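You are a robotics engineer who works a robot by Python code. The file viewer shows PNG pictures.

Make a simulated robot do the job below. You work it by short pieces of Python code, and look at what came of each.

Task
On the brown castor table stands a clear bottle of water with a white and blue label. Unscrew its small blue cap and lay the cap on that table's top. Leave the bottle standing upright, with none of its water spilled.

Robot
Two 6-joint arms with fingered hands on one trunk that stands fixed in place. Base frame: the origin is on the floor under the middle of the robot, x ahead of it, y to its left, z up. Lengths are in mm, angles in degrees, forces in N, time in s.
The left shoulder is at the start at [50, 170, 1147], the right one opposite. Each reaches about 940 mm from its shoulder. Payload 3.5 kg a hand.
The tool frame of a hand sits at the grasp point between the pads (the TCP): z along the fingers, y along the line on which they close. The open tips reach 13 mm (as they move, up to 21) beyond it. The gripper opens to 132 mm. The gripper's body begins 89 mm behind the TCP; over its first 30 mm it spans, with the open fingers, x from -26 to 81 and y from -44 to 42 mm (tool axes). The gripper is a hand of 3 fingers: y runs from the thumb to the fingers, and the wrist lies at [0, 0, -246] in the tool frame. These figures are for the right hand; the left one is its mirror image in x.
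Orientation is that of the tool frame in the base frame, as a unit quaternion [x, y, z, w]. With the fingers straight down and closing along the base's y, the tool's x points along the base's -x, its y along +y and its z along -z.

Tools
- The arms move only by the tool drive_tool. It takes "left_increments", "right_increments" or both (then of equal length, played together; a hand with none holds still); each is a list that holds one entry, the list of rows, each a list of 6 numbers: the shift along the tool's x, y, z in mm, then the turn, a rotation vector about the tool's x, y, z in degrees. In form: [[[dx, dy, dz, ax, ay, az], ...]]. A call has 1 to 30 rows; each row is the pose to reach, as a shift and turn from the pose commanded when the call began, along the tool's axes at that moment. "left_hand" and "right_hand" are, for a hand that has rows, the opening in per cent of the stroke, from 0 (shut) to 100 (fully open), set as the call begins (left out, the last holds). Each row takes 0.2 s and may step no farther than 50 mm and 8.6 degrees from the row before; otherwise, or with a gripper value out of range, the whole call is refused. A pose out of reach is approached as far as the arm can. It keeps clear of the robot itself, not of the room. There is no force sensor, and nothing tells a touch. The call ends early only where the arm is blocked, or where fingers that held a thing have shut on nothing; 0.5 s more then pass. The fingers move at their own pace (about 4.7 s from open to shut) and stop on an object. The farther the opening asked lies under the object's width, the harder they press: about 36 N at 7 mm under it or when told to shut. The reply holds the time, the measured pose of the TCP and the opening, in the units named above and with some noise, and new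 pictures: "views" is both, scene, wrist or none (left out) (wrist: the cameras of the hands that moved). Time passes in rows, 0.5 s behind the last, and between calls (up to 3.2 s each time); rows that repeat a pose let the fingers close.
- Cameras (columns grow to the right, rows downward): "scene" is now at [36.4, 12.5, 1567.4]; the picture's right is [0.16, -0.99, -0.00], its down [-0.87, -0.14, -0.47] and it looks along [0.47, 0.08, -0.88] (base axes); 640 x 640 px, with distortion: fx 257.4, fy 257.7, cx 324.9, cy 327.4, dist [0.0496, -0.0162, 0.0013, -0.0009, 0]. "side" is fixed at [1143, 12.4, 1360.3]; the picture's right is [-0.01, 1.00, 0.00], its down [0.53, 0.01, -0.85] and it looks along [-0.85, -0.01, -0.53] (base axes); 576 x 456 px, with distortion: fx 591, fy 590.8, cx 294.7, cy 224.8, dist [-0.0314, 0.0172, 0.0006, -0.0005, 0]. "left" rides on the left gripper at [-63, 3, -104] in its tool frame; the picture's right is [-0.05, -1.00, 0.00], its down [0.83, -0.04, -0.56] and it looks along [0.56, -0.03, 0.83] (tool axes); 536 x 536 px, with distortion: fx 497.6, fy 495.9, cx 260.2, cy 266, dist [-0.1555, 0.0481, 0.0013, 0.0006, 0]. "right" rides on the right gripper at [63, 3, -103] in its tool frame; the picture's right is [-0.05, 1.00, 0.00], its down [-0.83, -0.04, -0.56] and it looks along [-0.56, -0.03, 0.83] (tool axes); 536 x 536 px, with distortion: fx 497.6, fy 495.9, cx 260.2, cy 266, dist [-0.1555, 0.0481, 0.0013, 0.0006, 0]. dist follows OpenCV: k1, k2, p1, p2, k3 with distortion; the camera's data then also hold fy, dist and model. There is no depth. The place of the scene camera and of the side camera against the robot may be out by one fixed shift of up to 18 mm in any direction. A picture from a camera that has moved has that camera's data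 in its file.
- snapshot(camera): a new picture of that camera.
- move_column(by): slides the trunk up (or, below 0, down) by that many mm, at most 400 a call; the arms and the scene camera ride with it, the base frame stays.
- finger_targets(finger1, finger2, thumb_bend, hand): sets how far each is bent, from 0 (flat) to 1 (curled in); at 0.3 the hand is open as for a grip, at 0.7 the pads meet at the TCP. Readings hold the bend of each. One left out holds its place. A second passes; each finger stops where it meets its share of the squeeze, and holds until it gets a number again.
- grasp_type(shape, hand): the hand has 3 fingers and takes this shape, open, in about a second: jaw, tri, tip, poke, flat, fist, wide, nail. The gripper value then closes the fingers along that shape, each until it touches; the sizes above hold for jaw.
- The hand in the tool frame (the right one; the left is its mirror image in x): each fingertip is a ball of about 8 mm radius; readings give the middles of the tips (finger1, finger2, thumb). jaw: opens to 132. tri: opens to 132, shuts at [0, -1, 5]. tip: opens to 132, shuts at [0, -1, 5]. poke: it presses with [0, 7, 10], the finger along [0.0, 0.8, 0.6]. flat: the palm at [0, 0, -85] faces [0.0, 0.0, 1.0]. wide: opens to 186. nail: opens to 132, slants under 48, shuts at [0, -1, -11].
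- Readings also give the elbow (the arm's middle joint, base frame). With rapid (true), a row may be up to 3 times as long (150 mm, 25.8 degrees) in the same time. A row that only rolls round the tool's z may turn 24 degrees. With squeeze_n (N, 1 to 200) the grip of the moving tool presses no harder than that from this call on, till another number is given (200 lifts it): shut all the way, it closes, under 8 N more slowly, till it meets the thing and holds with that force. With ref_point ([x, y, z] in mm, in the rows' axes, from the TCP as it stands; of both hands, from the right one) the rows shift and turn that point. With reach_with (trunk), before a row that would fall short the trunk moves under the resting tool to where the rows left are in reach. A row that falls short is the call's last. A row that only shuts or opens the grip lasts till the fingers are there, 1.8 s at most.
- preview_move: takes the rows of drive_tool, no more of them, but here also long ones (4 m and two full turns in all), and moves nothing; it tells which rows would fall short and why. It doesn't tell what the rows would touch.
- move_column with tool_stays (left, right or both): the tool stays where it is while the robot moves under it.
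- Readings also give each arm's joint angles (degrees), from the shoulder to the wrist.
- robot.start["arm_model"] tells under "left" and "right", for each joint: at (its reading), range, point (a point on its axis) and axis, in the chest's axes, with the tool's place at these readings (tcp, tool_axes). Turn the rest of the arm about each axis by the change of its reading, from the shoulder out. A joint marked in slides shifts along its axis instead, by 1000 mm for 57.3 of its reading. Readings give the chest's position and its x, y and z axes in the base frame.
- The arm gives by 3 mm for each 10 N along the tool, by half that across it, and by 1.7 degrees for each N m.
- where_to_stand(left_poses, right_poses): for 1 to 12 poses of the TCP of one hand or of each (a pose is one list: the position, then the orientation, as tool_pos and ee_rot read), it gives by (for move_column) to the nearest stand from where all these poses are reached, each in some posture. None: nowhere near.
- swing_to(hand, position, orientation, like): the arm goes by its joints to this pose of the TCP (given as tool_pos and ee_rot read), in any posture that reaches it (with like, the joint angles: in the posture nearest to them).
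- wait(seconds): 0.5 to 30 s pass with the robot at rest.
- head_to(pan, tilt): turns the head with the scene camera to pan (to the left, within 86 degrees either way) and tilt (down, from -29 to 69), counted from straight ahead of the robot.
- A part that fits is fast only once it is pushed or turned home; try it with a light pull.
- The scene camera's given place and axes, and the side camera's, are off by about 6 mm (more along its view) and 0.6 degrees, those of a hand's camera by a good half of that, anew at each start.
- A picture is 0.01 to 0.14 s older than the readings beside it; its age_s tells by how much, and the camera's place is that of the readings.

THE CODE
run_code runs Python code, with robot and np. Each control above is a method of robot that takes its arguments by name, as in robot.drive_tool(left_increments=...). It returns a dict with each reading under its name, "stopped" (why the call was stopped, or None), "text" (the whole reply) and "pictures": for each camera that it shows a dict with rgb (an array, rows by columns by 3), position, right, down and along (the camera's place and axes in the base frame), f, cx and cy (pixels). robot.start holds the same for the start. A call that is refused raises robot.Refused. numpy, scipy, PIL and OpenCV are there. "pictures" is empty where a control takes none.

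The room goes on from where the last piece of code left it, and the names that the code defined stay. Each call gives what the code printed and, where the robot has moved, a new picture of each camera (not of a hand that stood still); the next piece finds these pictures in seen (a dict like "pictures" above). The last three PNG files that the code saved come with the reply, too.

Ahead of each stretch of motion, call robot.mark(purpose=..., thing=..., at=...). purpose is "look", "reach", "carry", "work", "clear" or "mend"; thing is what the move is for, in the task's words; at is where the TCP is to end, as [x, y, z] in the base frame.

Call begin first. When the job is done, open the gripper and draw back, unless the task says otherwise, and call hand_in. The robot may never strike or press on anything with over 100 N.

Request:
begin()

```text
The code runs in /workdir/runs/start0.
time_s: 0.0
left_tool_pos: [584.1, 229.9, 1046.1]
left_ee_rot: [0.0, 1.0, 0.0, -0.001]
left_opening: 131.6
left_shape: jaw
left_bend: [0.3, 0.3, 0.3]
left_fingertips: [[-11.7, 74.4, 4.8], [12.3, 73.6, 5.5], [-0.1, -74.9, 4.6]]
left_joint angles: [6.3, 105.4, 0.0, 7.8, 0.0, -105.4, 83.7]
left_elbow: [486.9, 219.1, 1269.0]
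right_tool_pos: [505.0, -238.6, 1070.0]
right_ee_rot: [-0.001, 1.0, 0.0, -0.001]
right_opening: 132.0
right_shape: jaw
right_bend: [0.3, 0.3, 0.3]
right_fingertips: [[12.8, 74.5, 5.6], [-12.0, 74.7, 4.1], [0.6, -75.5, 4.0]]
right_joint angles: [8.5, 110.4, 0.0, 4.0, 0.0, -110.4, -98.5]
right_elbow: [411.3, -222.7, 1284.3]
trunk travel left (down, up): [-632.0, 78.0]
chest position: [0.4, 0.3, 1145.8]
chest axes: [[1.0, -0.0002, -0.0009], [0.0002, 1.0, 0.0], [0.0009, 0.0, 1.0]]
head pan, tilt: [9.5, 61.7]
at 0 s; pictures: scene, right, left, side
```

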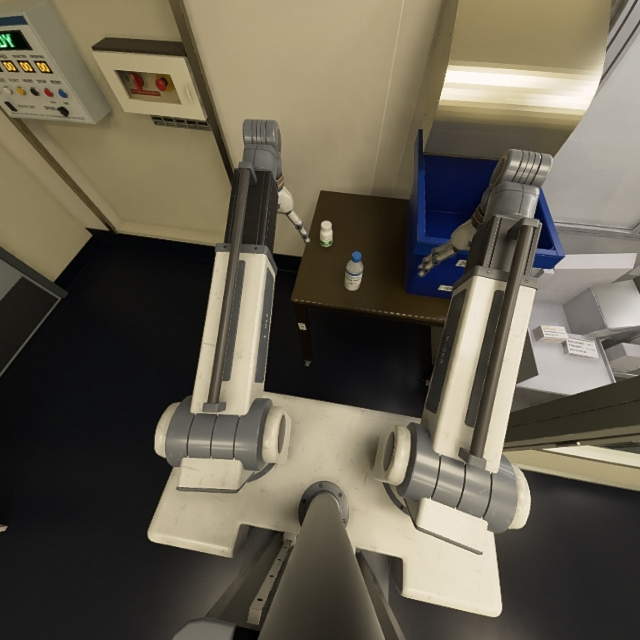

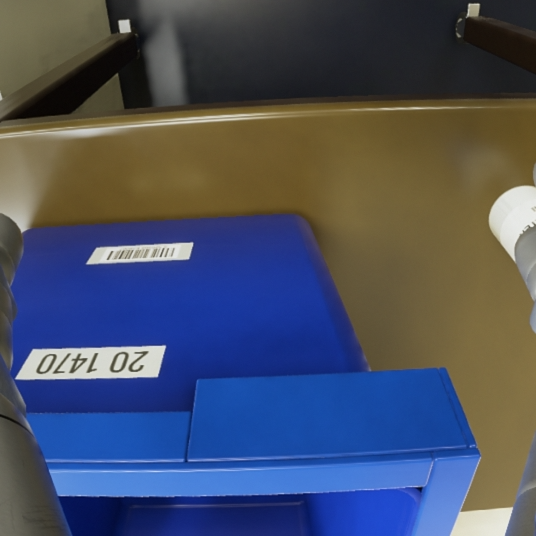

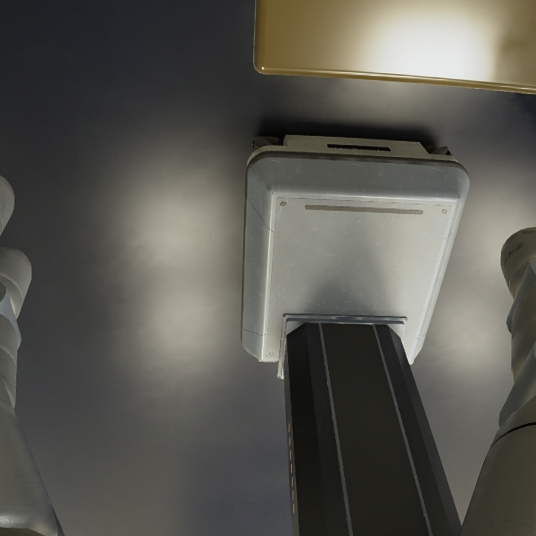

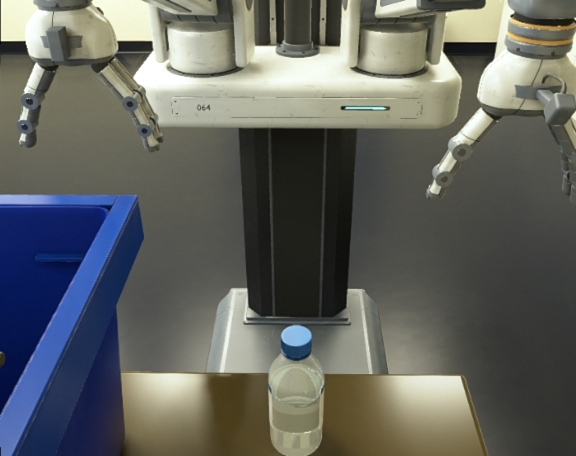

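```python
import numpy as np, cv2, json
from PIL import Image
S=robot.start
print(S.keys())
for k,v in S['pictures'].items():
    print(k,{a:(b if a!='rgb' else b.shape) for a,b in v.items()})
print(json.dumps(S['arm_model'],default=lambda o:np.asarray(o).tolist()))
def crop(p,x0,y0,x1,y1,s,name):
    im=Image.fromarray(np.asarray(p['rgb']).astype(np.uint8)).crop((x0,y0,x1,y1)).resize(((x1-x0)*s,(y1-y0)*s),Image.BICUBIC); im.save(name)
crop(S['pictures']['scene'],280,170,460,340,6,'a.png')
crop(S['pictures']['side'],230,310,370,456,7,'b.png')
```

```text
dict_keys(['stopped', 'text', 'time_s', 'left_tool_pos', 'left_ee_rot', 'left_opening', 'left_shape', 'left_bend', 'left_fingertips', 'left_joint angles', 'left_elbow', 'right_tool_pos', 'right_ee_rot', 'right_opening', 'right_shape', 'right_bend', 'right_fingertips', 'right_joint angles', 'right_elbow', 'trunk travel left (down, up)', 'chest position', 'chest axes', 'head pan, tilt', 'pictures', 'arm_model'])
scene {'position': array([  36.4,   12.5, 1567.4]), 'right': array([ 1.642e-01, -9.864e-01, -2.000e-04]), 'down': array([-0.8688, -0.1445, -0.4736]), 'along': array([ 0.4672,  0.0779, -0.8807]), 'f': 257.4, 'cx': 324.9, 'cy': 327.4, 'fy': 257.7, 'dist': array([ 0.0496, -0.0162,  0.0013, -0.0009,  0.    ]), 'model': 'radial', 'age_s': 0.044, 'rgb': (640, 640, 3)}
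right {'position': array([ 442.1, -235.5, 1173.8]), 'right': array([5.230e-02, 9.986e-01, 6.000e-04]), 'down': array([ 0.8313, -0.0439,  0.5541]), 'along': array([ 0.5534, -0.0284, -0.8325]), 'f': 497.6, 'cx': 260.2, 'cy': 266.0, 'fy': 495.9, 'dist': array([-0.1555,  0.0481,  0.0013,  0.0006,  0.    ]), 'model': 'radial', 'age_s': 0.026, 'rgb': (536, 536, 3)}
left {'position': array([ 648. ,  232.3, 1151.4]), 'right': array([ 5.020e-02, -9.988e-01, -6.000e-04]), 'down': array([-0.83  , -0.042 ,  0.5561]), 'along': array([-0.5554, -0.0274, -0.8312]), 'f': 497.6, 'cx': 260.2, 'cy': 266.0, 'fy': 495.9, 'dist': array([-0.1555,  0.0481,  0.0013,  0.0006,  0.    ]), 'model': 'radial', 'age_s': 0.019, 'rgb': (536, 536, 3)}
side {'position': array([1143. ,   12.4, 1360.3]), 'right': array([-0.0114,  0.9999,  0.    ]), 'down': array([ 0.5314,  0.0061, -0.8471]), 'along': array([-0.8471, -0.0097, -0.5314]), 'f': 591.0, 'cx': 294.7, 'cy': 224.8, 'fy': 590.8, 'dist': array([-0.0314,  0.0172,  0.0006, -0.0005,  0.    ]), 'model': 'radial', 'age_s': 0.042, 'rgb': (456, 576, 3)}
{"left": {"at": [6.34, 105.41, 0.01, 7.84, 0.0, -105.4, 83.66], "range": [[-107.0, 107.0], [38.0, 138.0], [0.0, 0.0], [0.0, 16.0], [-164.0, 164.0], [-115.0, 115.0], [-172.0, 172.0]], "point": [[49.1, 170.0, -129.2], [49.0, 170.0, 0.8], [336.3, 201.9, 80.8], [486.5, 218.6, 122.5], [486.5, 218.6, 122.5], [582.3, 229.3, 149.2], [582.4, 229.3, 84.2]], "axis": [[-0.0009, 0.0, 1.0], [0.1104, -0.9939, 0.0001], [0.0, 0.0, 0.0], [0.9579, 0.1065, 0.2665], [-0.9579, -0.1065, -0.2665], [0.1104, -0.9939, 0.0001], [-0.001, 0.0, 1.0]], "slides": [false, false, false, true, false, false, false], "tcp": [582.6, 229.3, -97.1], "tool_axes": [[-1.0, 0.0001, -0.001], [0.0001, 1.0, 0.0], [0.001, 0.0, -1.0]]}, "right": {"at": [8.53,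 110.41, 0.0, 4.04, 0.0, -110.42, -98.52], "range": [[-107.0, 107.0], [38.0, 138.0], [0.0, 0.0], [0.0, 16.0], [-164.0, 164.0], [-115.0, 115.0], [-172.0, 172.0]], "point": [[49.1, -170.0, -129.2], [49.0, -170.0, 0.8], [326.9, -211.7, 105.7], [410.7, -224.3, 137.3], [410.7, -224.3, 137.3], [503.4, -238.2, 172.3], [503.4, -238.2, 107.3]], "axis": [[0.0009, 0.0, -1.0], [-0.1484, -0.9889, -0.0001], [0.0, 0.0, 0.0], [0.9265, -0.1391, 0.3496], [0.9265, -0.1391, 0.3496], [-0.1484, -0.9889, -0.0001], [0.0009, 0.0, -1.0]], "slides": [false, false, false, true, false, false, false], "tcp": [503.6, -238.2, -74.1], "tool_axes": [[-1.0, 0.0003, -0.0009], [0.0003, 1.0, 0.0], [0.0009, 0.0, -1.0]]}}
at 0 s; pictures: a.png, b.png
```

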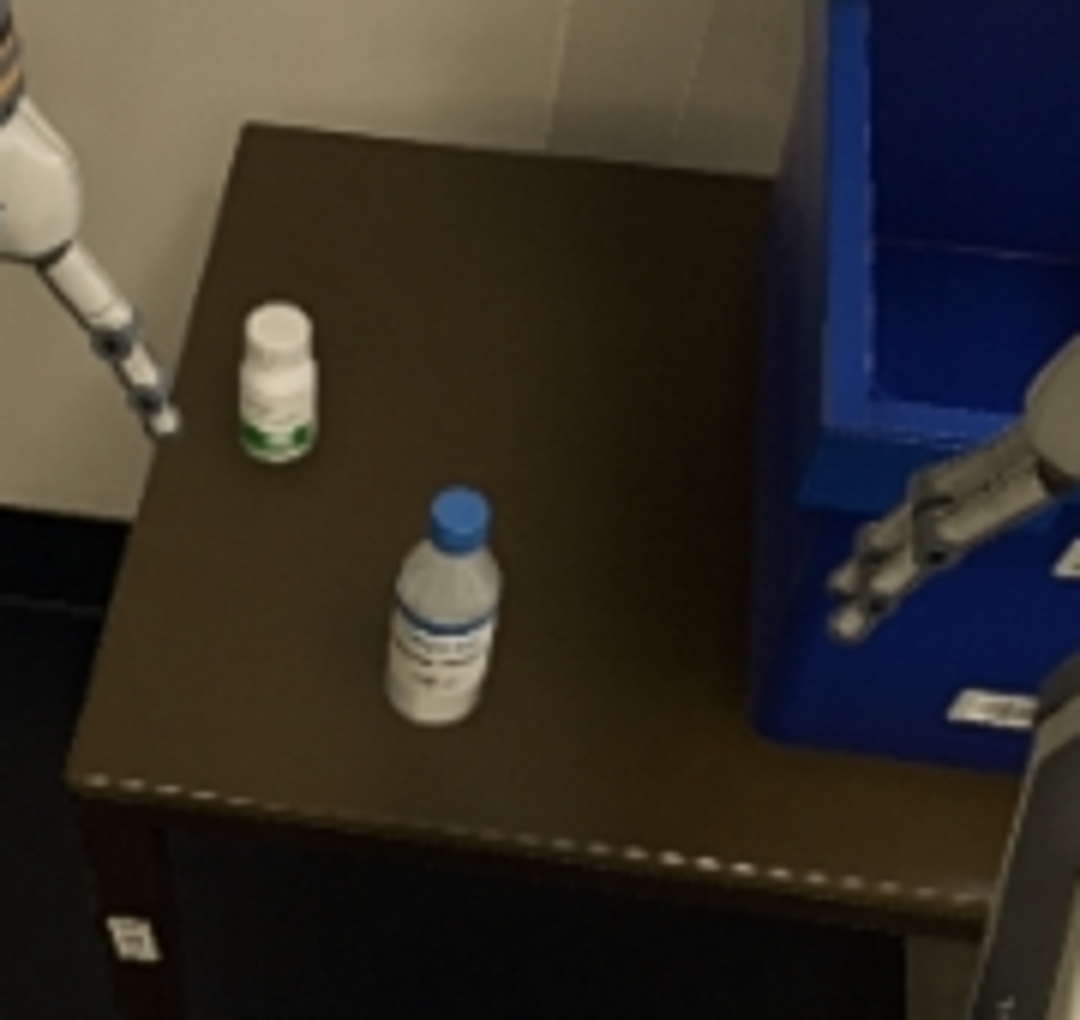

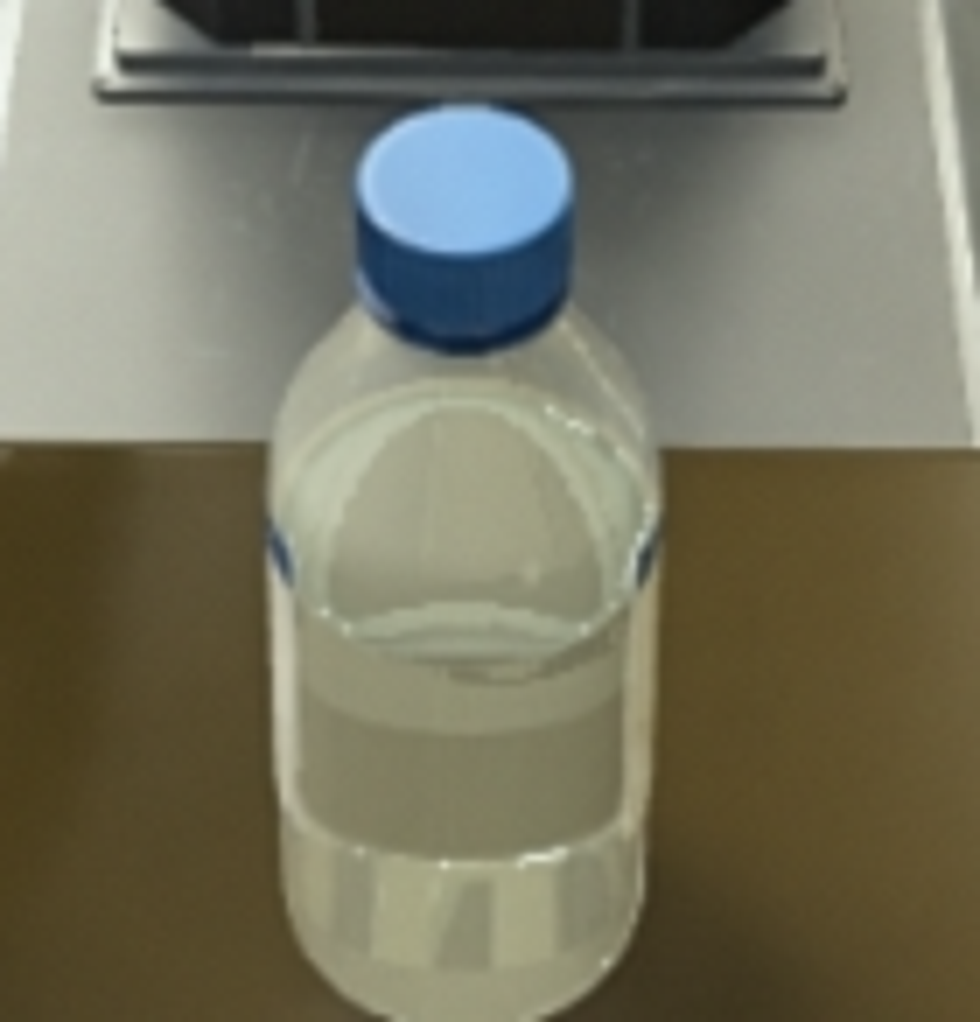

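```python
from scipy.spatial.transform import Rotation as Rot
def Kof(p): return np.array([[p['f'],0,p['cx']],[0,p.get('fy',p['f']),p['cy']],[0,0,1.]])
def Rof(p): return np.array([p['right'],p['down'],p['along']],float)
def ray(p,u,v):
    n=cv2.undistortPointsIter(np.array([[[u,v]]],float),Kof(p),np.array(p['dist'],float),None,None,(3,50,1e-9))[0,0]
    d=Rof(p).T@np.array([n[0],n[1],1]); return np.array(p['position'],float),d/np.linalg.norm(d)
def proj(p,X):
    X=np.atleast_2d(X).astype(float); c=(X-p['position'])@Rof(p).T
    return cv2.projectPoints(c,np.zeros(3),np.zeros(3),Kof(p),np.array(p['dist'],float))[0][:,0]
def tri(*rays):
    A=np.zeros((3,3));b=np.zeros(3)
    for o,d in rays:
        M=np.eye(3)-np.outer(d,d);A+=M;b+=M@o
    X=np.linalg.solve(A,b)
    return X,[round(float(np.linalg.norm(np.cross(X-o,d))),1) for o,d in rays]
def onz(p,u,v,z):
    o,d=ray(p,u,v); return o+d*(z-o[2])/d[2]
np.set_printoptions(precision=1,suppress=True)
P=S['pictures'];sc=P['scene'];sd=P['side']
A=lambda x,y:(280+x/6-.5,170+y/6-.5)
B=lambda x,y:(230+x/7-.5,310+y/7-.5)
cap,e=tri(ray(sc,*A(461,511)),ray(sd,*B(465,180)));print('cap top',cap,e)
dist=(cap-sd['position'])@sd['along']; print('cap d',(574-356)/7/591*dist)
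print('table corner',tri(ray(sc,*A(68,777)),ray(sd,465,376)))
print('table corner',tri(ray(sc,*A(68,777)),ray(sd,465,376),ray(P['left'],256,72)))
print('crate corner',tri(ray(sc,*A(825,430)),ray(sd,137,195),ray(P['right'],478,452)))
for h in ['left','right']:
    R=Rot.from_quat(S[h+'_ee_rot']).as_matrix()
    T=np.array(S[h+'_fingertips'])@R.T+S[h+'_tool_pos']
    print(h,T,proj(sc,T),proj(sd,T))
crop(sd,0,0,200,200,5,'a.png');crop(sd,400,40,576,240,5,'b.png');crop(sc,230,100,580,340,3,'c.png')
```

```text
cap top [668.    9.7 922.1] [1.4, 1.4]
cap d 33.47328601285917
table corner (array([567.5, 235.7, 755.6]), [3.5, 3.5])
table corner (array([566.3, 234.2, 756.7]), [2.3, 5.1, 3.1])
crate corner (array([ 612.1, -153.4, 1058.5]), [7.9, 5.1, 4.1])
left [[ 595.8  304.3 1041.3]
 [ 571.8  303.5 1040.6]
 [ 584.2  155.  1041.5]] [[256.8 230.4]
 [254.7 236.5]
 [307.  239.7]] [[572.3 207.4]
 [563.1 196.9]
 [431.7 200.9]]
right [[ 492.  -164.1 1064.4]
 [ 516.8 -163.9 1065.9]
 [ 504.5 -314.1 1066. ]] [[425.5 274. ]
 [425.5 266. ]
 [489.3 277.2]] [[154.3 144.9]
 [149.8 152.6]
 [ 26.9 147.8]]
at 0 s; pictures: a.png, b.png, c.png
```

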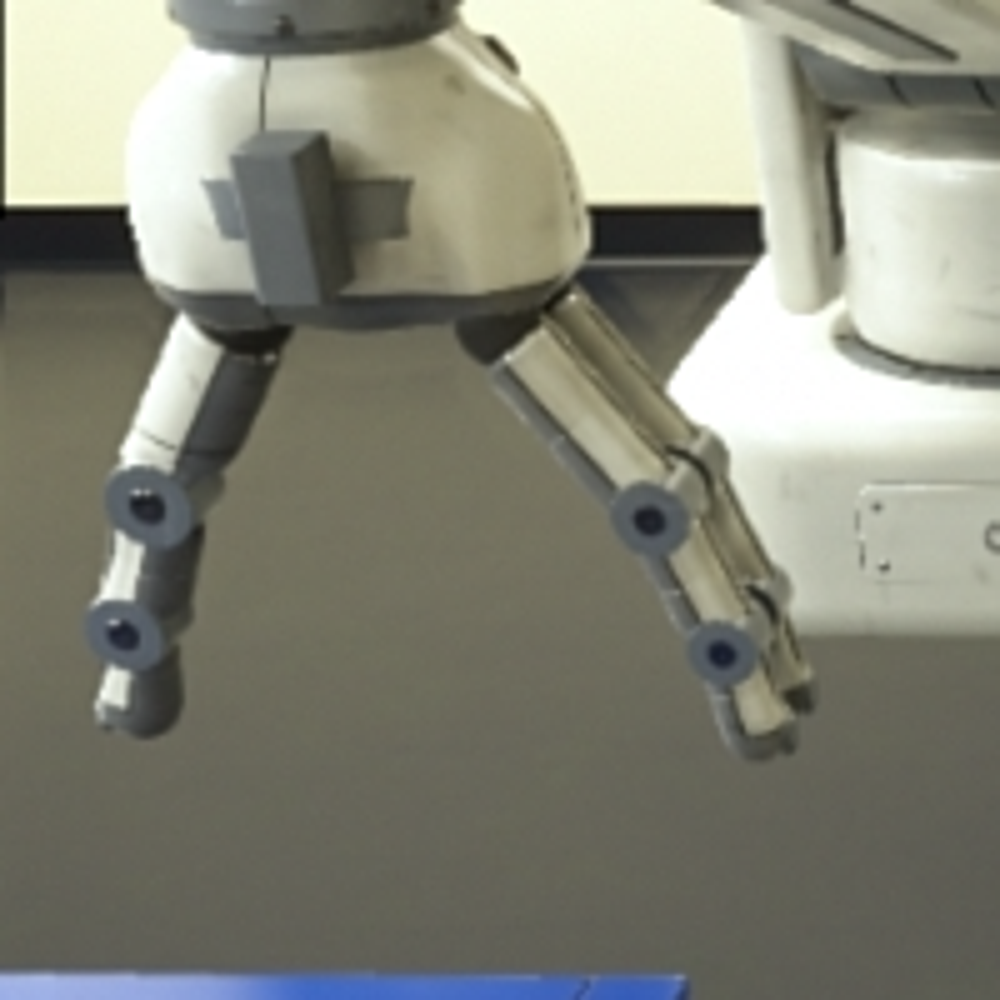

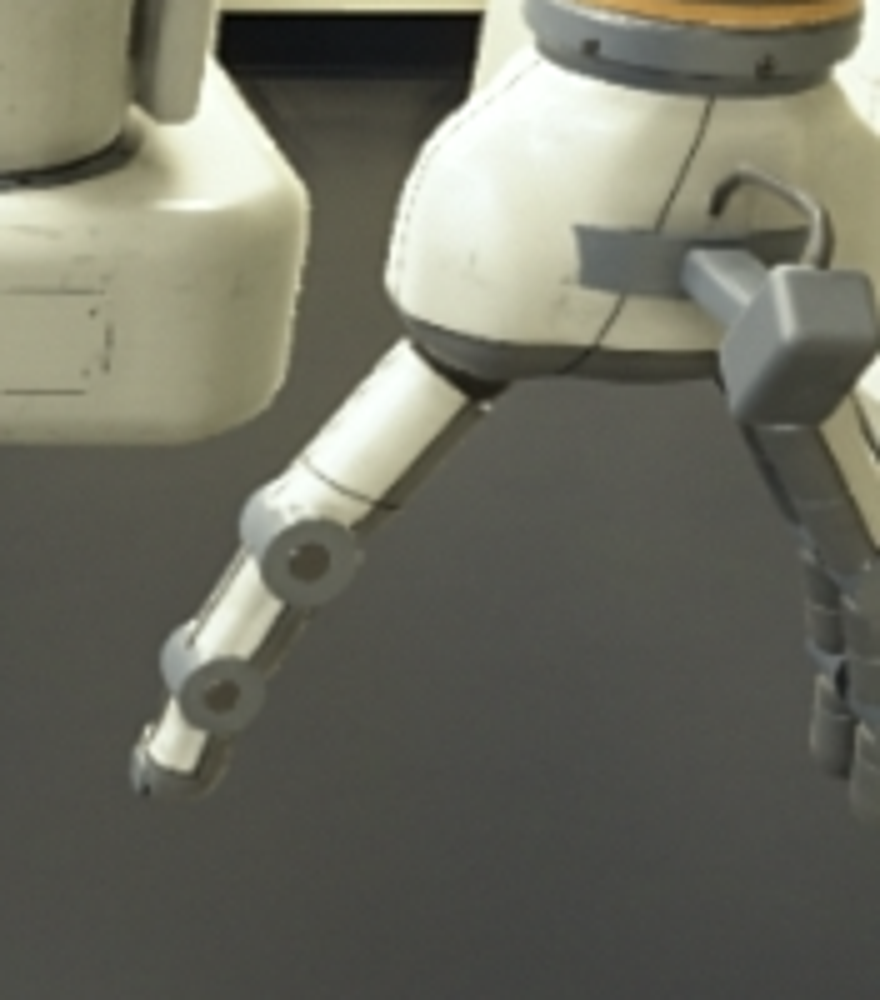

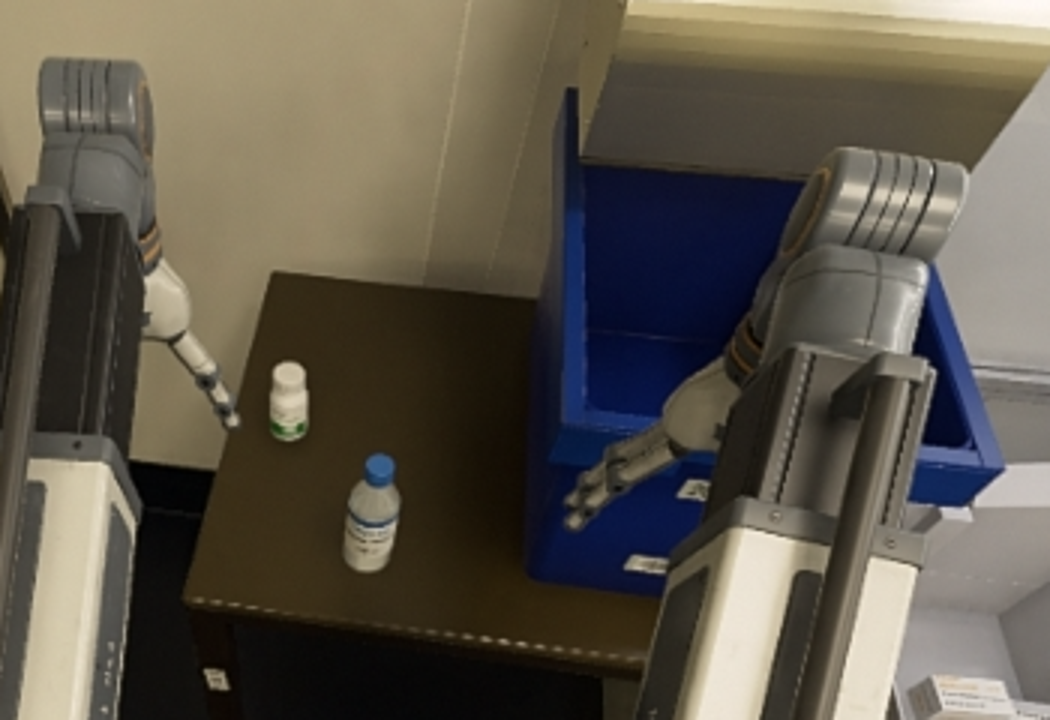

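```python
def mont(items,name):
    ims=[Image.fromarray(np.asarray(p['rgb']).astype(np.uint8)).crop((x0,y0,x0+w,y0+h)).resize((w*s,h*s),Image.BICUBIC) for p,x0,y0,w,h,s in items]
    W=sum(i.width for i in ims);H=max(i.height for i in ims);o=Image.new('RGB',(W,H));x=0
    for i in ims:o.paste(i,(x,0));x+=i.width
    o.save(name)
mont([(P['left'],240,40,50,50,10),(sd,440,355,50,50,10)],'a.png')
crop(P['right'],386,60,536,536,2,'b.png')
for z in [740,750,760,770]:
    print(z,'L',onz(P['left'],270,70,z),onz(P['left'],520,88,z),'R',onz(P['right'],20,128,z),onz(P['right'],260,111,z),onz(P['right'],520,105,z),'S',onz(sd,130,373,z),onz(sd,455,376,z))
    print('   bottle base',onz(sc,*A(434,680),z),'pill',onz(sc,*A(277,432),z),'crate foot',onz(sc,*A(757,735),z),onz(P['right'],303,213,z))
# bottle profile in side view
for z in range(750,930,15):
    u=proj(sd,[[cap[0],cap[1]-31.5,z],[cap[0]+31.5,cap[1],z],[cap[0]+16.7,cap[1],z]]);print(z,((u+.5)-[230,310]).ravel()*7)
```

```text
740 L [563.3 220.5 740. ] [565.4   9.2 740. ] R [ 565.5 -463.3  740. ] [ 566.5 -241.9  740. ] [567.3  -6.7 740. ] S [ 551.3 -227.3  740. ] [551.9 231.2 740. ]
   bottle base [693.5  12.2 740. ] pill [901.2 153.  740. ] crate foot [ 682.8 -201.   740. ] [ 670.1 -205.1  740. ]
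750 L [565.3 220.7 750. ] [567.4  14.6 750. ] R [ 562.7 -458.1  750. ] [ 563.6 -241.8  750. ] [564.4 -12.  750. ] S [ 560.9 -223.4  750. ] [561.5 227.7 750. ]
   bottle base [685.5  12.2 750. ] pill [890.7 151.3 750. ] crate foot [ 675.  -198.4  750. ] [ 664.9 -205.8  750. ]
760 L [567.4 221.  760. ] [569.4  20.  760. ] R [ 559.8 -452.8  760. ] [ 560.7 -241.6  760. ] [561.6 -17.2 760. ] S [ 570.4 -219.6  760. ] [571.  224.2 760. ]
   bottle base [677.6  12.3 760. ] pill [880.3 149.6 760. ] crate foot [ 667.2 -195.8  760. ] [ 659.6 -206.5  760. ]
770 L [569.5 221.3 770. ] [571.5  25.4 770. ] R [ 557.  -447.6  770. ] [ 557.9 -241.5  770. ] [558.7 -22.5 770. ] S [ 580.  -215.7  770. ] [580.5 220.7 770. ]
   bottle base [669.7  12.3 770. ] pill [869.8 147.9 770. ] crate foot [ 659.3 -193.2  770. ] [ 654.3 -207.2  770. ]
750 [ 293.   906.3  470.1 1062.6  470.8  988.5]
765 [ 291.2  850.4  470.3 1006.4  471.   932.5]
780 [289.3 793.2 470.5 948.9 471.2 875.1]
795 [287.4 734.7 470.7 890.  471.4 816.4]
810 [285.5 674.8 470.9 829.7 471.6 756.2]
825 [283.5 613.5 471.1 767.8 471.8 694.6]
840 [281.4 550.7 471.3 704.4 472.1 631.5]
855 [279.3 486.3 471.5 639.4 472.3 566.8]
870 [277.2 420.4 471.7 572.7 472.5 500.4]
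885 [275.  352.8 471.9 504.3 472.7 432.4]
900 [272.7 283.5 472.1 434.  472.9 362.5]
915 [270.4 212.5 472.4 361.9 473.2 290.9]
at 0 s; pictures: a.png, b.png
```

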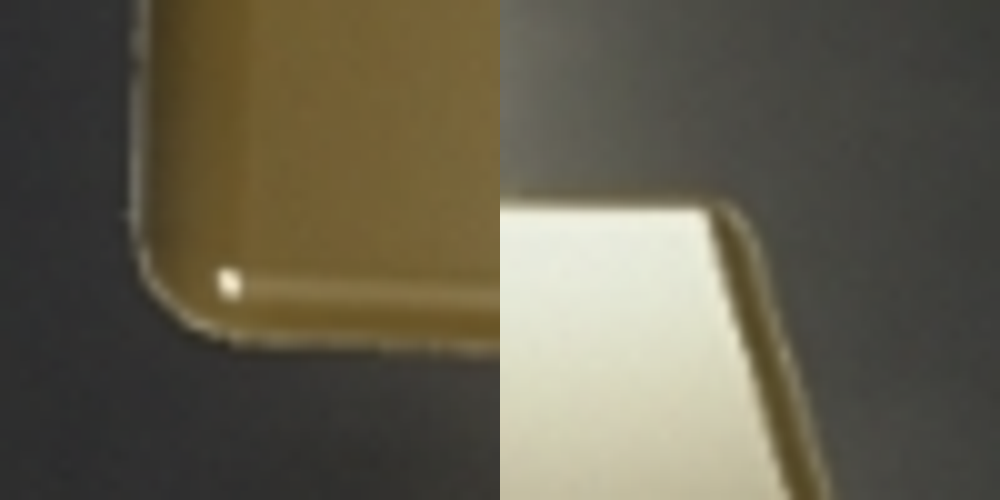

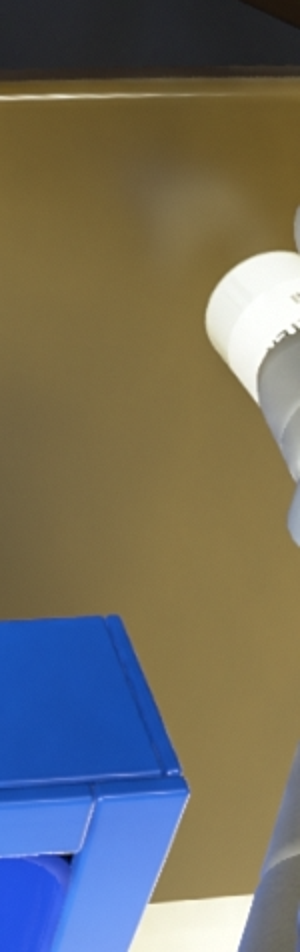

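```python
from scipy.optimize import least_squares
def adj(p,d):
    q=dict(p);q['position']=np.array(p['position'])+d[:3];M=Rot.from_rotvec(np.radians(d[3:6])).as_matrix()
    for k in['right','down','along']:q[k]=M@np.array(p[k])
    return q
def tips(r,h):
    return np.array(r[h+'_fingertips'])@Rot.from_quat(r[h+'_ee_rot']).as_matrix().T+r[h+'_tool_pos']
TL=tips(S,'left');TR=tips(S,'right')
known=[('side',TR[2],(28.5,140.5)),('side',TR[1],(151.3,145.1)),('side',TR[0],(156,136.5)),('side',TL[2],(434.7,190.7)),('side',TL[1],(568,186.5)),
       ('scene',TR[0],A(848,620)),('scene',TR[1],A(848,578)),('scene',TL[2],A(163,420))]
obs={'cap':[('scene',A(461,511)),('side',B(465,180))],
     'tc':[('scene',A(66,780)),('side',(464,374.7)),('left',(253.5,73))],
     'cc':[('scene',A(822,430)),('side',(137,194.7)),('right',(480,455))]}
names=['scene','side','left','right']
def res(x):
    C={n:adj(P[n],x[6*i:6*i+6]) for i,n in enumerate(names)};r=[]
    for n,X,uv in known:r+=list((proj(C[n],X)[0]-uv)/0.8)
    for j,k in enumerate(obs):
        for n,uv in obs[k]:r+=list((proj(C[n],x[24+3*j:27+3*j])[0]-uv)/(0.5 if k=='cap' else 1.2))
    for i in range(4):
        r+=list(x[6*i:6*i+3]/(10 if i<2 else 2.5))+list(x[6*i+3:6*i+6]/(0.45 if i<2 else 0.25))
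    return np.array(r)
o=least_squares(res,np.r_[np.zeros(24),cap,566,234,756,612,-153,1058])
print(o.x[:24].reshape(4,6),o.x[24:].reshape(-1,3),o.cost);print(np.sqrt(np.diag(np.linalg.inv(o.jac.T@o.jac)))[24:])
D={n:o.x[6*i:6*i+6] for i,n in enumerate(names)}
C={n:adj(P[n],D[n]) for n in names}
for z in [745,755,765,775]:print(z,onz(C['scene'],*A(434,680),z),onz(C['scene'],*A(760,178),z),onz(C['right'],490,509,z))
```

```text
[[-13.6  -5.6  14.6  -0.1   0.1   0.1]
 [  1.5   2.  -10.2  -0.4  -0.    0.2]
 [  1.7   0.4  -0.4   0.   -0.1  -0. ]
 [  0.1  -1.7  -1.   -0.    0.   -0.1]] [[ 673.9    5.3  915.4]
 [ 563.6  234.2  742.1]
 [ 617.3 -157.1 1055.3]] 6.1063623158856295
[1.8 0.9 1.7 2.8 1.8 4.  2.3 1.4 1.5]
745 [686.2   5.7 745. ] [1242.9 -197.9  745. ] [1241.8  109.9  745. ]
755 [678.3   5.7 755. ] [1228.4 -195.5  755. ] [1223.1  101.8  755. ]
765 [670.4   5.7 765. ] [1213.8 -193.   765. ] [1204.5   93.7  765. ]
775 [662.4   5.7 775. ] [1199.2 -190.6  775. ] [1185.8   85.6  775. ]
at 0 s; pictures: none, as the robot has not moved
```

```python
Rz=lambda a:Rot.from_euler('z',a,degrees=True).as_matrix()
Ry=lambda a:Rot.from_euler('y',a,degrees=True).as_matrix()
R0=np.diag([-1.,1,-1])
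cmd={h:(np.array(S[h+'_tool_pos'],float),R0.copy()) for h in['left','right']}
def rows(h,poses):
    p0,Rr=cmd[h];out=[];prev=np.zeros(3)
    for p,R in poses:
        v=Rot.from_matrix(Rr.T@R).as_rotvec();n=np.linalg.norm(v)
        if n>1e-9:
            c=[v/n*(n+2*np.pi*k) for k in(-2,-1,0,1)];v=min(c,key=lambda w:np.linalg.norm(w-prev))
        prev=v;out.append([round(float(a),3) for a in np.r_[Rr.T@(p-p0),np.degrees(v)]])
    return [out]
def steps(h,poses):
    q=[cmd[h]]+list(poses)
    return max(np.linalg.norm(a[0]-b[0]) for a,b in zip(q,q[1:])),max(np.degrees(Rot.from_matrix(a[1].T@b[1]).magnitude()) for a,b in zip(q,q[1:]))
def go(left=None,right=None,**kw):
    a={}
    if left is not None:a['left_increments']=rows('left',left)
    if right is not None:a['right_increments']=rows('right',right)
    r=robot.drive_tool(**a,**kw)
    if left is not None:cmd['left']=left[-1]
    if right is not None:cmd['right']=right[-1]
    print(r['text']);return r
def ease(t,a=0.15):
    t=min(max(t,0),1);v=1/(1-a)
    return v*t*t/(2*a) if t<a else (1-v*(1-t)**2/(2*a) if t>1-a else v*(t-a/2))
sm=lambda t:(lambda u:u*u*(3-2*u))(min(max(t,0),1))
bot=np.array([674,5,825.]);YAW=20;TILT=20
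Rg=Rz(YAW)@Ry(-(90-TILT))@R0
pre=bot-50*Rg[:,2]
sh=np.array([50,-170,1147.])
w0=cmd['right'][0]+[0,0,246];w1=pre-246*Rg[:,2]
def sph(w):d=w-sh;return np.array([np.linalg.norm(d),np.arctan2(d[1],d[0]),np.arcsin(d[2]/np.linalg.norm(d))])
a0,a1=sph(w0),sph(w1);print(a0,a1)
N=22;RP=[];LP=[]
pts=np.array([[x,y,z] for x in(-28,28) for y in(-80,80) for z in(-40,18)]+[[x,y,z] for x in(-26,81) for y in(-44,44) for z in(-119,-89)])
def boxd(X,lo,hi):return np.linalg.norm(np.maximum(np.maximum(lo-X,X-hi),0),axis=1).min()
for i in range(1,N+1):
    t=i/N;s=ease(t)
    r_=a0[0]+(a1[0]-a0[0])*sm(t/0.5);az=a0[1]+(a1[1]-a0[1])*sm(t/0.7);el=a0[2]+(a1[2]-a0[2])*s
    w=sh+r_*np.array([np.cos(el)*np.cos(az),np.cos(el)*np.sin(az),np.sin(el)])
    R=Rz(YAW*s)@Ry(-(90-TILT)*s**1.9)@R0
    p=w+246*R[:,2];RP.append((p,R));X=pts@R.T+p
    LP.append((cmd['left'][0]+(np.array([668,20,1010])-cmd['left'][0])*sm(t),Rz(-8.5*(i-0.7))@R0))
    print(i,p,'crate',round(boxd(X,np.array([605,-600,700]),np.array([1250,-150,1062]))),'table',round(boxd(X,np.array([555,-600,690]),np.array([1250,240,758]))),'bottle in tool',R.T@(np.r_[bot[:2],p[2]]-p))
print(steps('right',RP),steps('left',LP))
print(robot.preview_move(left_increments=rows('left',LP),right_increments=rows('right',RP))['text'])
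```

```text
[490.2  -0.1   0.4] [432.    0.2  -0.5]
1 [ 505.3 -236.6 1066.2] crate 72 table 291 bottle in tool [-169.4  241.1    0. ]
2 [ 506.4 -230.9 1055.1] crate 70 table 280 bottle in tool [-170.3  234.     0.3]
3 [ 509.1 -222.  1036.9] crate 66 table 262 bottle in tool [-170.7  222.7    1.4]
4 [ 513.2 -210.2 1013.6] crate 60 table 238 bottle in tool [-170.1  208.     4. ]
5 [ 517.1 -196.1  990.4] crate 54 table 216 bottle in tool [-169.   190.9    7.9]
6 [ 520.9 -180.3  967.9] crate 48 table 194 bottle in tool [-167.1  172.3   12.8]
7 [ 525.  -163.4  946.5] crate 42 table 174 bottle in tool [-164.   152.7   18.7]
8 [ 529.8 -145.9  926.3] crate 35 table 152 bottle in tool [-159.1  132.8   25.2]
9 [ 535.8 -128.4  907.5] crate 27 table 130 bottle in tool [-151.8  113.2   31.9]
10 [ 543.6 -111.1  890.2] crate 18 table 110 bottle in tool [-141.8   94.5   38.3]
11 [553.6 -94.5 874.3] crate 6 table 91 bottle in tool [-128.6   77.1   43.7]
12 [564.9 -78.9 860. ] crate 0 table 75 bottle in tool [-113.6   61.4   47.6]
13 [576.2 -65.1 847.6] crate 10 table 61 bottle in tool [-98.3  47.9  50.3]
14 [587.4 -53.5 837.5] crate 19 table 49 bottle in tool [-83.   37.1  51.5]
15 [598.4 -44.6 830. ] crate 25 table 41 bottle in tool [-68.4  29.4  51.3]
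16 [608.9 -38.2 825.3] crate 30 table 35 bottle in tool [-54.9  24.5  50. ]
17 [617.9 -31.9 823.6] crate 30 table 33 bottle in tool [-42.9  19.5  47.8]
18 [624.8 -25.4 825.2] crate 34 table 34 bottle in tool [-32.8  14.2  45.5]
19 [629.1 -19.1 830.1] crate 40 table 39 bottle in tool [-24.7   8.5  43.8]
20 [630.3 -14.5 836. ] crate 44 table 45 bottle in tool [-19.6   3.9  43.5]
21 [630.1 -11.9 840.5] crate 47 table 42 bottle in tool [-16.9   1.   43.9]
22 [629.8 -11.1 842.1] crate 48 table 41 bottle in tool [-16.1  -0.   44.2]
(np.float64(27.757024478880883), np.float64(6.471543496370011)) (np.float64(15.564599464912806), np.float64(8.500000000000016))
right hand would fall short: row 20, 21, 22 (row 20: joint 3, 6 at its end (1 is at the shoulder); short by 2.0 mm and 4.0 degrees; another posture of the arm reaches the last pose; with reach_with the robot looks for a place from which the rows are in reach)
left fingertips at the last pose, as now bent (base frame): [[654.0, -54.0, 1007.0], [678.0, -55.0, 1007.0], [669.0, 94.0, 1008.0]]
right fingertips at the last pose, as now bent (base frame): [[605.0, 59.0, 830.0], [612.0, 62.0, 853.0], [659.0, -80.0, 842.0]]
at 0 s; pictures: scene, side
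```

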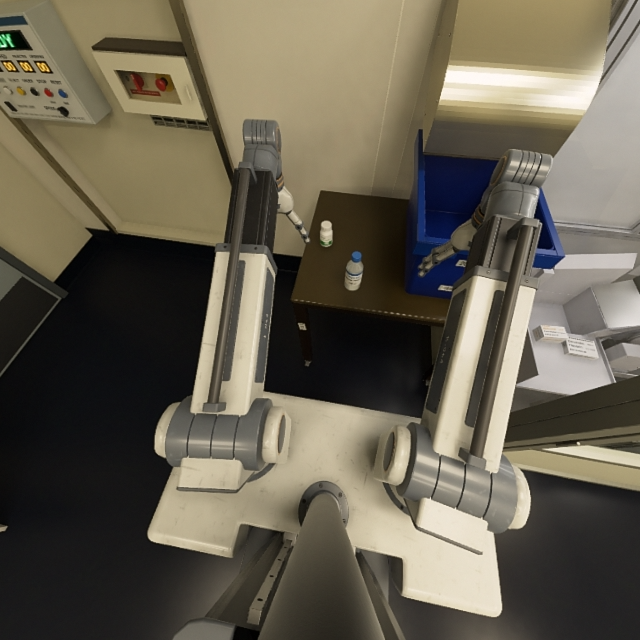

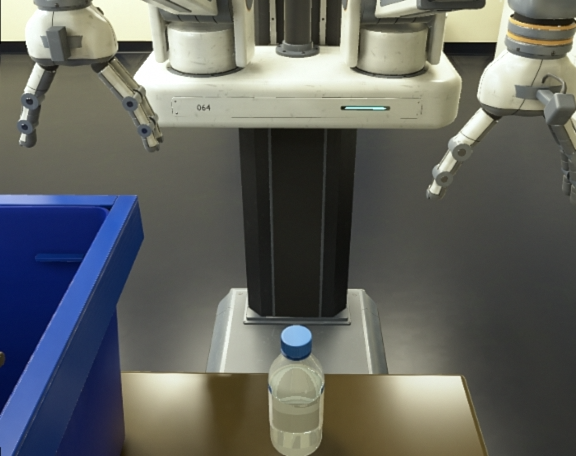

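```python
AM=S['arm_model'];chest=np.array(S['chest position'],float)
def fk(h,q):
    m=AM[h];R=np.eye(3);t=np.zeros(3)
    for j in range(7):
        d=q[j]-m['at'][j];ax=np.array(m['axis'][j],float);pt=np.array(m['point'][j],float)
        if not ax.any():continue
        if m['slides'][j]:t=t+R@ax*d*1000/57.3
        else:
            Q=Rot.from_rotvec(ax*np.radians(d)).as_matrix();t=t+R@(pt-Q@pt);R=R@Q
    return R@np.array(m['tcp'])+t+chest,R@np.array(m['tool_axes']).T
def ik(h,p,R,q0):
    def f(q):
        a,b=fk(h,q);return np.r_[a-p,5*np.degrees(Rot.from_matrix(R.T@b).as_rotvec()),1e-3*(q-q0)]
    return least_squares(f,np.array(q0,float)).x
YAW=42;TILT=6
Rg=Rz(YAW)@Ry(-(90-TILT))@R0@Rz(180)
pre=bot-62*Rg[:,2]
def bez(P_,s):
    P_=[np.array(p,float) for p in P_]
    while len(P_)>1:P_=[a+(b-a)*s for a,b in zip(P_,P_[1:])]
    return P_[0]
pts=np.array([[x,y,z] for x in(-24,24) for y in(-72,72) for z in(-40,18)]+[[x,y,z] for x in(-26,81) for y in(-44,44) for z in(-119,-89)]+[[x,y,z] for x in(-50,50) for y in(-50,50) for z in(-290,-200)])
N=24;RP=[];LP=[];q=np.array(S['right_joint angles']);ql=np.array(S['left_joint angles'])
for i in range(1,N+1):
    t=i/N;s=ease(t,0.12)
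    p=bez([cmd['right'][0],[490,-190,960],[520,-135,835],pre],s)
    az=YAW+35*(1-s)
    R=Rz(az)@Ry(-(90-TILT)*s**1.25)@Rz(-az)@Rz((YAW-180)*s)@R0
    RP.append((p,R));X=pts@R.T+p;q=ik('right',p,R,q)
    LP.append((cmd['left'][0]+(np.array([668,15,1010])-cmd['left'][0])*sm(t),Rz(-178*s)@R0));ql=ik('left',*LP[-1],ql)
    print(i,p,q,'rim',round(boxd(X,np.array([610,-600,1000]),np.array([1250,-153,1062]))),'crate',round(boxd(X,np.array([632,-600,700]),np.array([1250,-175,1062]))),'table',round(boxd(X,np.array([558,-600,690]),np.array([1250,240,756]))))
print(ql,np.allclose(RP[-1][1],Rg),ik('right',bot,Rg,q))
print(steps('right',RP),steps('left',LP))
print(robot.preview_move(left_increments=rows('left',LP),right_increments=rows('right',RP+[(bot+8*Rg[:,2],Rg)])[0:1] if False else rows('right',RP))['text'])
print(robot.preview_move(right_increments=rows('right',RP+[(bot+8*Rg[:,2],Rg)]))['text'])
```

```text
1 [ 504.6 -237.4 1067.3] [   8.6  109.9   -0.     4.     0.2 -109.9  -97.4] rim 80 crate 102 table 295
2 [ 503.7 -233.8 1059.1] [   8.7  109.1   -0.     3.7    1.2 -109.   -93.7] rim 77 crate 99 table 286
3 [ 502.4 -227.7 1045.4] [   9.   107.6   -0.     3.3    3.4 -107.3  -87.8] rim 71 crate 94 table 271
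4 [ 501.6 -220.6 1029.6] [   9.6  105.8   -0.     2.8    6.2 -105.   -81.3] rim 64 crate 88 table 254
5 [ 501.4 -213.3 1013.8] [  10.4  103.8   -0.     2.3    9.2 -102.4  -75. ] rim 57 crate 82 table 237
6 [ 501.9 -205.8  998. ] [ 11.1 101.7  -0.    1.8  12.4 -99.5 -69.1] rim 51 crate 76 table 220
7 [ 503.1 -198.2  982.5] [ 12.   99.4  -0.    1.4  15.7 -96.3 -63.5] rim 47 crate 70 table 203
8 [ 505.  -190.3  967.2] [ 12.8  96.9  -0.    0.9  19.1 -92.9 -58.3] rim 45 crate 64 table 187
9 [ 507.7 -182.2  952.4] [ 13.5  94.2  -0.    0.5  22.7 -89.3 -53.4] rim 41 crate 58 table 172
10 [ 511.1 -173.9  937.9] [ 14.2  91.4  -0.    0.2  26.5 -85.4 -49.1] rim 37 crate 52 table 157
11 [ 515.4 -165.2  924.1] [ 14.8  88.3  -0.   -0.1  30.5 -81.4 -45.2] rim 37 crate 47 table 143
12 [ 520.4 -156.2  910.8] [ 15.3  85.1   0.   -0.3  34.9 -77.3 -41.8] rim 44 crate 42 table 130
13 [ 526.3 -146.9  898.3] [ 15.6  81.8   0.   -0.4  39.6 -73.2 -39. ] rim 51 crate 38 table 117
14 [ 533.  -137.2  886.5] [ 15.7  78.4   0.   -0.5  44.8 -69.2 -36.8] rim 53 crate 35 table 105
15 [ 540.5 -127.2  875.7] [ 15.6  74.9   0.   -0.4  50.6 -65.3 -35.3] rim 59 crate 34 table 92
16 [ 549.  -116.7  865.8] [ 15.2  71.5   0.   -0.2  57.  -61.7 -34.4] rim 67 crate 35 table 80
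17 [ 558.4 -105.8  857. ] [ 14.5  68.1   0.    0.1  64.1 -58.5 -34.3] rim 73 crate 32 table 68
18 [568.7 -94.5 849.4] [ 13.4  64.9   0.    0.5  71.9 -55.8 -34.8] rim 68 crate 28 table 56
19 [580.  -82.6 843. ] [ 12.   61.9   0.    1.1  80.5 -53.7 -35.9] rim 66 crate 25 table 46
20 [592.2 -70.3 837.9] [ 10.3  59.2   0.    1.8  89.6 -52.3 -37.5] rim 67 crate 27 table 40
21 [605.5 -57.4 834.2] [  8.2  56.8   0.    2.6  99.  -51.6 -39.2] rim 72 crate 35 table 42
22 [617.8 -45.9 832.2] [  6.2  55.1   0.    3.4 107.3 -51.6 -40.8] rim 78 crate 46 table 45
23 [625.5 -38.7 831.6] [  4.9  54.2   0.    3.9 112.2 -51.9 -41.7] rim 82 crate 54 table 49
24 [628.2 -36.3 831.5] [  4.4  53.9   0.    4.1 113.9 -52.  -42. ] rim 84 crate 57 table 50
[-14.1  99.7  -0.   13.    0.  -99.8 -73.9] True [ -1.4  56.2   0.    6.4 117.2 -46.7 -42. ]
(np.float64(18.827755860822677), np.float64(7.5672068785533275)) (np.float64(14.560259248914518), np.float64(8.428030303030358))
right hand would fall short: row 11, 12, 13, 14, 15, 16 (row 11: joint 3 at its end (1 is at the shoulder); short by 16.0 mm and 7.0 degrees; another posture of the arm reaches the last pose; with reach_with the robot looks for a place from which the rows are in reach)
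left fingertips at the last pose, as now bent (base frame): [[658.0, -60.0, 1007.0], [682.0, -59.0, 1007.0], [665.0, 89.0, 1008.0]]
right fingertips at the last pose, as now bent (base frame): [[682.0, -87.0, 844.0], [680.0, -88.0, 820.0], [581.0, 22.0, 832.0]]
right hand would fall short: row 11, 12, 13, 14, 15, 16 (row 11: joint 3 at its end (1 is at the shoulder); short by 16.0 mm and 7.0 degrees; another posture of the arm reaches the last pose; with reach_with the robot looks for a place from which the rows are in reach)
right fingertips at the last pose, as now bent (base frame): [[734.0, -40.0, 837.0], [732.0, -42.0, 813.0], [632.0, 69.0, 825.0]]
at 0 s; pictures: scene, side
```

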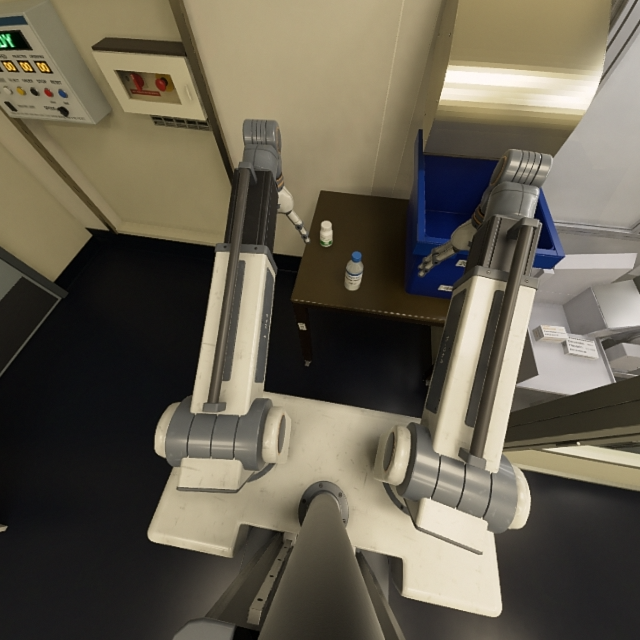

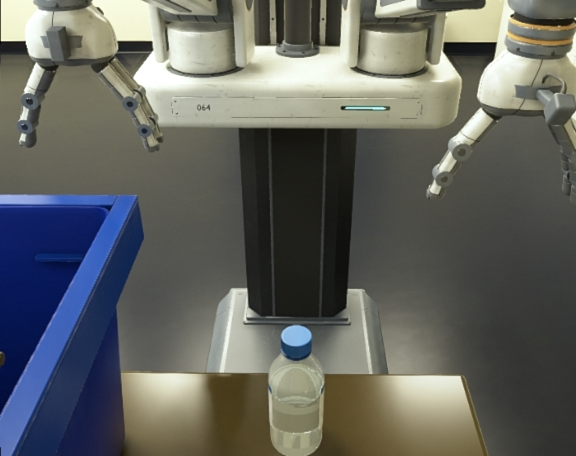

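```python
from scipy.optimize import minimize
def rpath(x,N=24):
    out=[]
    for i in range(1,N+1):
        s=ease(i/N,0.12);p=bez([cmd['right'][0],x[0:3]*100,x[3:6]*100,pre],s);az=YAW+x[6]*30*(1-s)
        out.append((p,Rz(az)@Ry(-(90-TILT)*s**x[7])@Rz(-az)@Rz((YAW-180)*s)@R0))
    return out
def marg(path):
    o=[]
    for p,R in path:
        X=pts@R.T+p
        o.append([np.linalg.norm(p-246*R[:,2]-sh)-420,boxd(X,np.array([610,-600,1000]),np.array([1250,-153,1062])),boxd(X,np.array([632,-600,700]),np.array([1250,-175,1062])),boxd(X,np.array([558,-600,690]),np.array([1250,240,756])),np.linalg.norm(X[:,:2]-bot[:2],axis=1).min()-32])
    return np.array(o)
def cost(x):
    path=rpath(x);m=marg(path);Pp=np.array([cmd['right'][0]]+[p for p,R in path])
    return (np.maximum([14,45,42,40,40]-m,0)**2).sum()+(np.diff(Pp,axis=0)**2).sum()/50+20*max(steps('right',path)[1]-8.2,0)**2*100
x=minimize(cost,[4.9,-1.7,9.6,5.3,-1.0,8.35,1.1,1.25],method='BFGS',options={'maxiter':60}).x
print(x.round(2).tolist());RP=rpath(x);print(marg(RP).min(0),steps('right',RP))
q=np.array(S['right_joint angles'])
for p,R in RP:q=ik('right',p,R,q);print(p,q)
print(robot.preview_move(left_increments=rows('left',LP),right_increments=rows('right',RP))['text'])
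```

```text
[4.92, -0.95, 9.49, 5.28, -0.85, 8.99, 2.2, 1.68]
[13.9 44.8 41.9 49.7 45. ] (np.float64(22.882268633289577), np.float64(8.19066653960197))
[ 504.7 -235.1 1067. ] [   8.2  109.9   -0.     4.     0.  -109.9  -97. ]
[ 503.9 -224.9 1058.3] [   7.   109.    -0.     3.7    0.3 -109.1  -92.4]
[ 503.  -208.9 1044.3] [   5.5  107.4    0.     3.4    1.1 -107.8  -85. ]
[ 502.5 -191.9 1028.9] [   4.1  105.7   -0.     3.1    2.5 -106.3  -76.7]
[ 502.7 -176.5 1014.4] [   3.1  103.9    0.     2.9    4.3 -104.7  -68.8]
[ 503.7 -162.4 1000.6] [   2.5  102.2    0.     2.7    6.6 -102.8  -61.3]
[ 505.3 -149.7  987.5] [   2.3  100.4    0.     2.6    9.1 -100.8  -54.3]
[ 507.6 -138.2  975.1] [  2.4  98.6   0.    2.4  12.  -98.5 -47.7]
[ 510.7 -127.7  963.3] [  2.7  96.8   0.    2.2  15.1 -95.9 -41.6]
[ 514.5 -118.2  952. ] [  3.2  94.9   0.    2.   18.4 -92.9 -36. ]
[ 519.  -109.6  941.1] [  3.9  92.8   0.    1.8  22.  -89.7 -31. ]
[ 524.3 -101.7  930.7] [  4.8  90.6   0.    1.6  25.9 -86.1 -26.5]
[530.3 -94.4 920.7] [  5.7  88.2   0.    1.4  30.1 -82.2 -22.7]
[537.1 -87.7 910.9] [  6.6  85.5   0.    1.2  34.7 -78.  -19.6]
[544.7 -81.4 901.4] [  7.4  82.5   0.    1.   39.8 -73.5 -17.4]
[553.1 -75.4 892.1] [  8.1  79.3   0.    0.9  45.7 -68.8 -16.2]
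[562.2 -69.7 882.9] [  8.6  75.8   0.    0.8  52.5 -64.2 -16.2]
[572.2 -64.  873.8] [  8.9  72.    0.    0.9  60.4 -59.7 -17.6]
[583.  -58.3 864.7] [  8.7  68.    0.    1.2  69.8 -55.8 -20.6]
[594.6 -52.5 855.5] [  8.2  63.9   0.    1.6  80.8 -52.8 -25.3]
[607.1 -46.4 846.3] [  7.1  59.8   0.    2.4  93.2 -51.1 -31.3]
[618.5 -40.9 838.1] [  5.8  56.4   0.    3.3 104.6 -51.1 -37.2]
[625.7 -37.4 833.2] [  4.8  54.5   0.    3.9 111.6 -51.7 -40.8]
[628.2 -36.3 831.5] [  4.4  53.9   0.    4.1 113.9 -52.  -42. ]
every row is in reach
left fingertips at the last pose, as now bent (base frame): [[658.0, -60.0, 1007.0], [682.0, -59.0, 1007.0], [665.0, 89.0, 1008.0]]
right fingertips at the last pose, as now bent (base frame): [[682.0, -87.0, 844.0], [680.0, -88.0, 820.0], [581.0, 22.0, 832.0]]
at 0 s; pictures: scene, side
```

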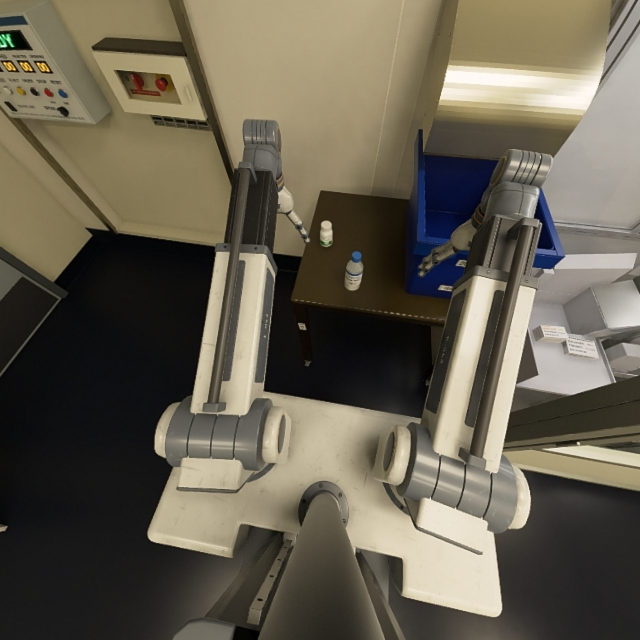

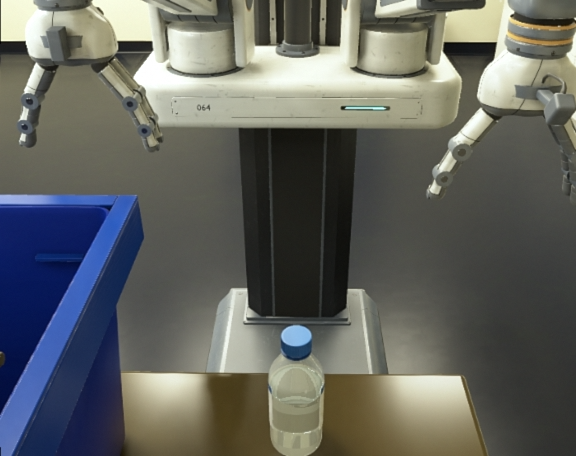

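```python
robot.mark(purpose='reach',thing='clear bottle of water',at=bot.tolist())
r1=go(left=LP,right=RP,left_hand=45,right_hand=78)
```

```text
time_s: 6.0
left_tool_pos: [669.6, 16.2, 1011.8]
left_ee_rot: [1.0, 0.02, 0.0, -0.001]
left_opening: 58.4
left_shape: jaw
left_bend: [0.52, 0.52, 0.53]
left_fingertips: [[-12.9, 36.8, 4.4], [11.4, 37.1, 5.0], [0.6, -38.7, 5.6]]
left_joint angles: [-14.2, 100.1, 0.0, 12.9, -0.1, -100.1, -73.7]
left_elbow: [570.2, 35.1, 1242.9]
right_tool_pos: [629.2, -36.0, 830.9]
right_ee_rot: [0.695, 0.265, 0.625, -0.237]
right_opening: 100.9
right_shape: jaw
right_bend: [0.39, 0.39, 0.4]
right_fingertips: [[12.3, 60.1, 5.2], [-12.6, 59.8, 4.9], [0.7, -61.0, 3.8]]
right_joint angles: [4.3, 54.1, 0.0, 4.0, 114.0, -51.6, -42.0]
right_elbow: [361.5, -194.2, 917.1]
left joints allow a turn about the tool's z of: [90.0, -240.0]
right joints allow a turn about the tool's z of: [210.0, -130.0]
trunk travel left (down, up): [-632.0, 78.0]
chest position: [0.5, 0.1, 1145.8]
chest axes: [[1.0, 0.0, -0.001], [0.0, 1.0, 0.0002], [0.001, -0.0002, 1.0]]
head pan, tilt: [9.5, 61.7]
at 6 s; pictures: scene, right, left, side
```

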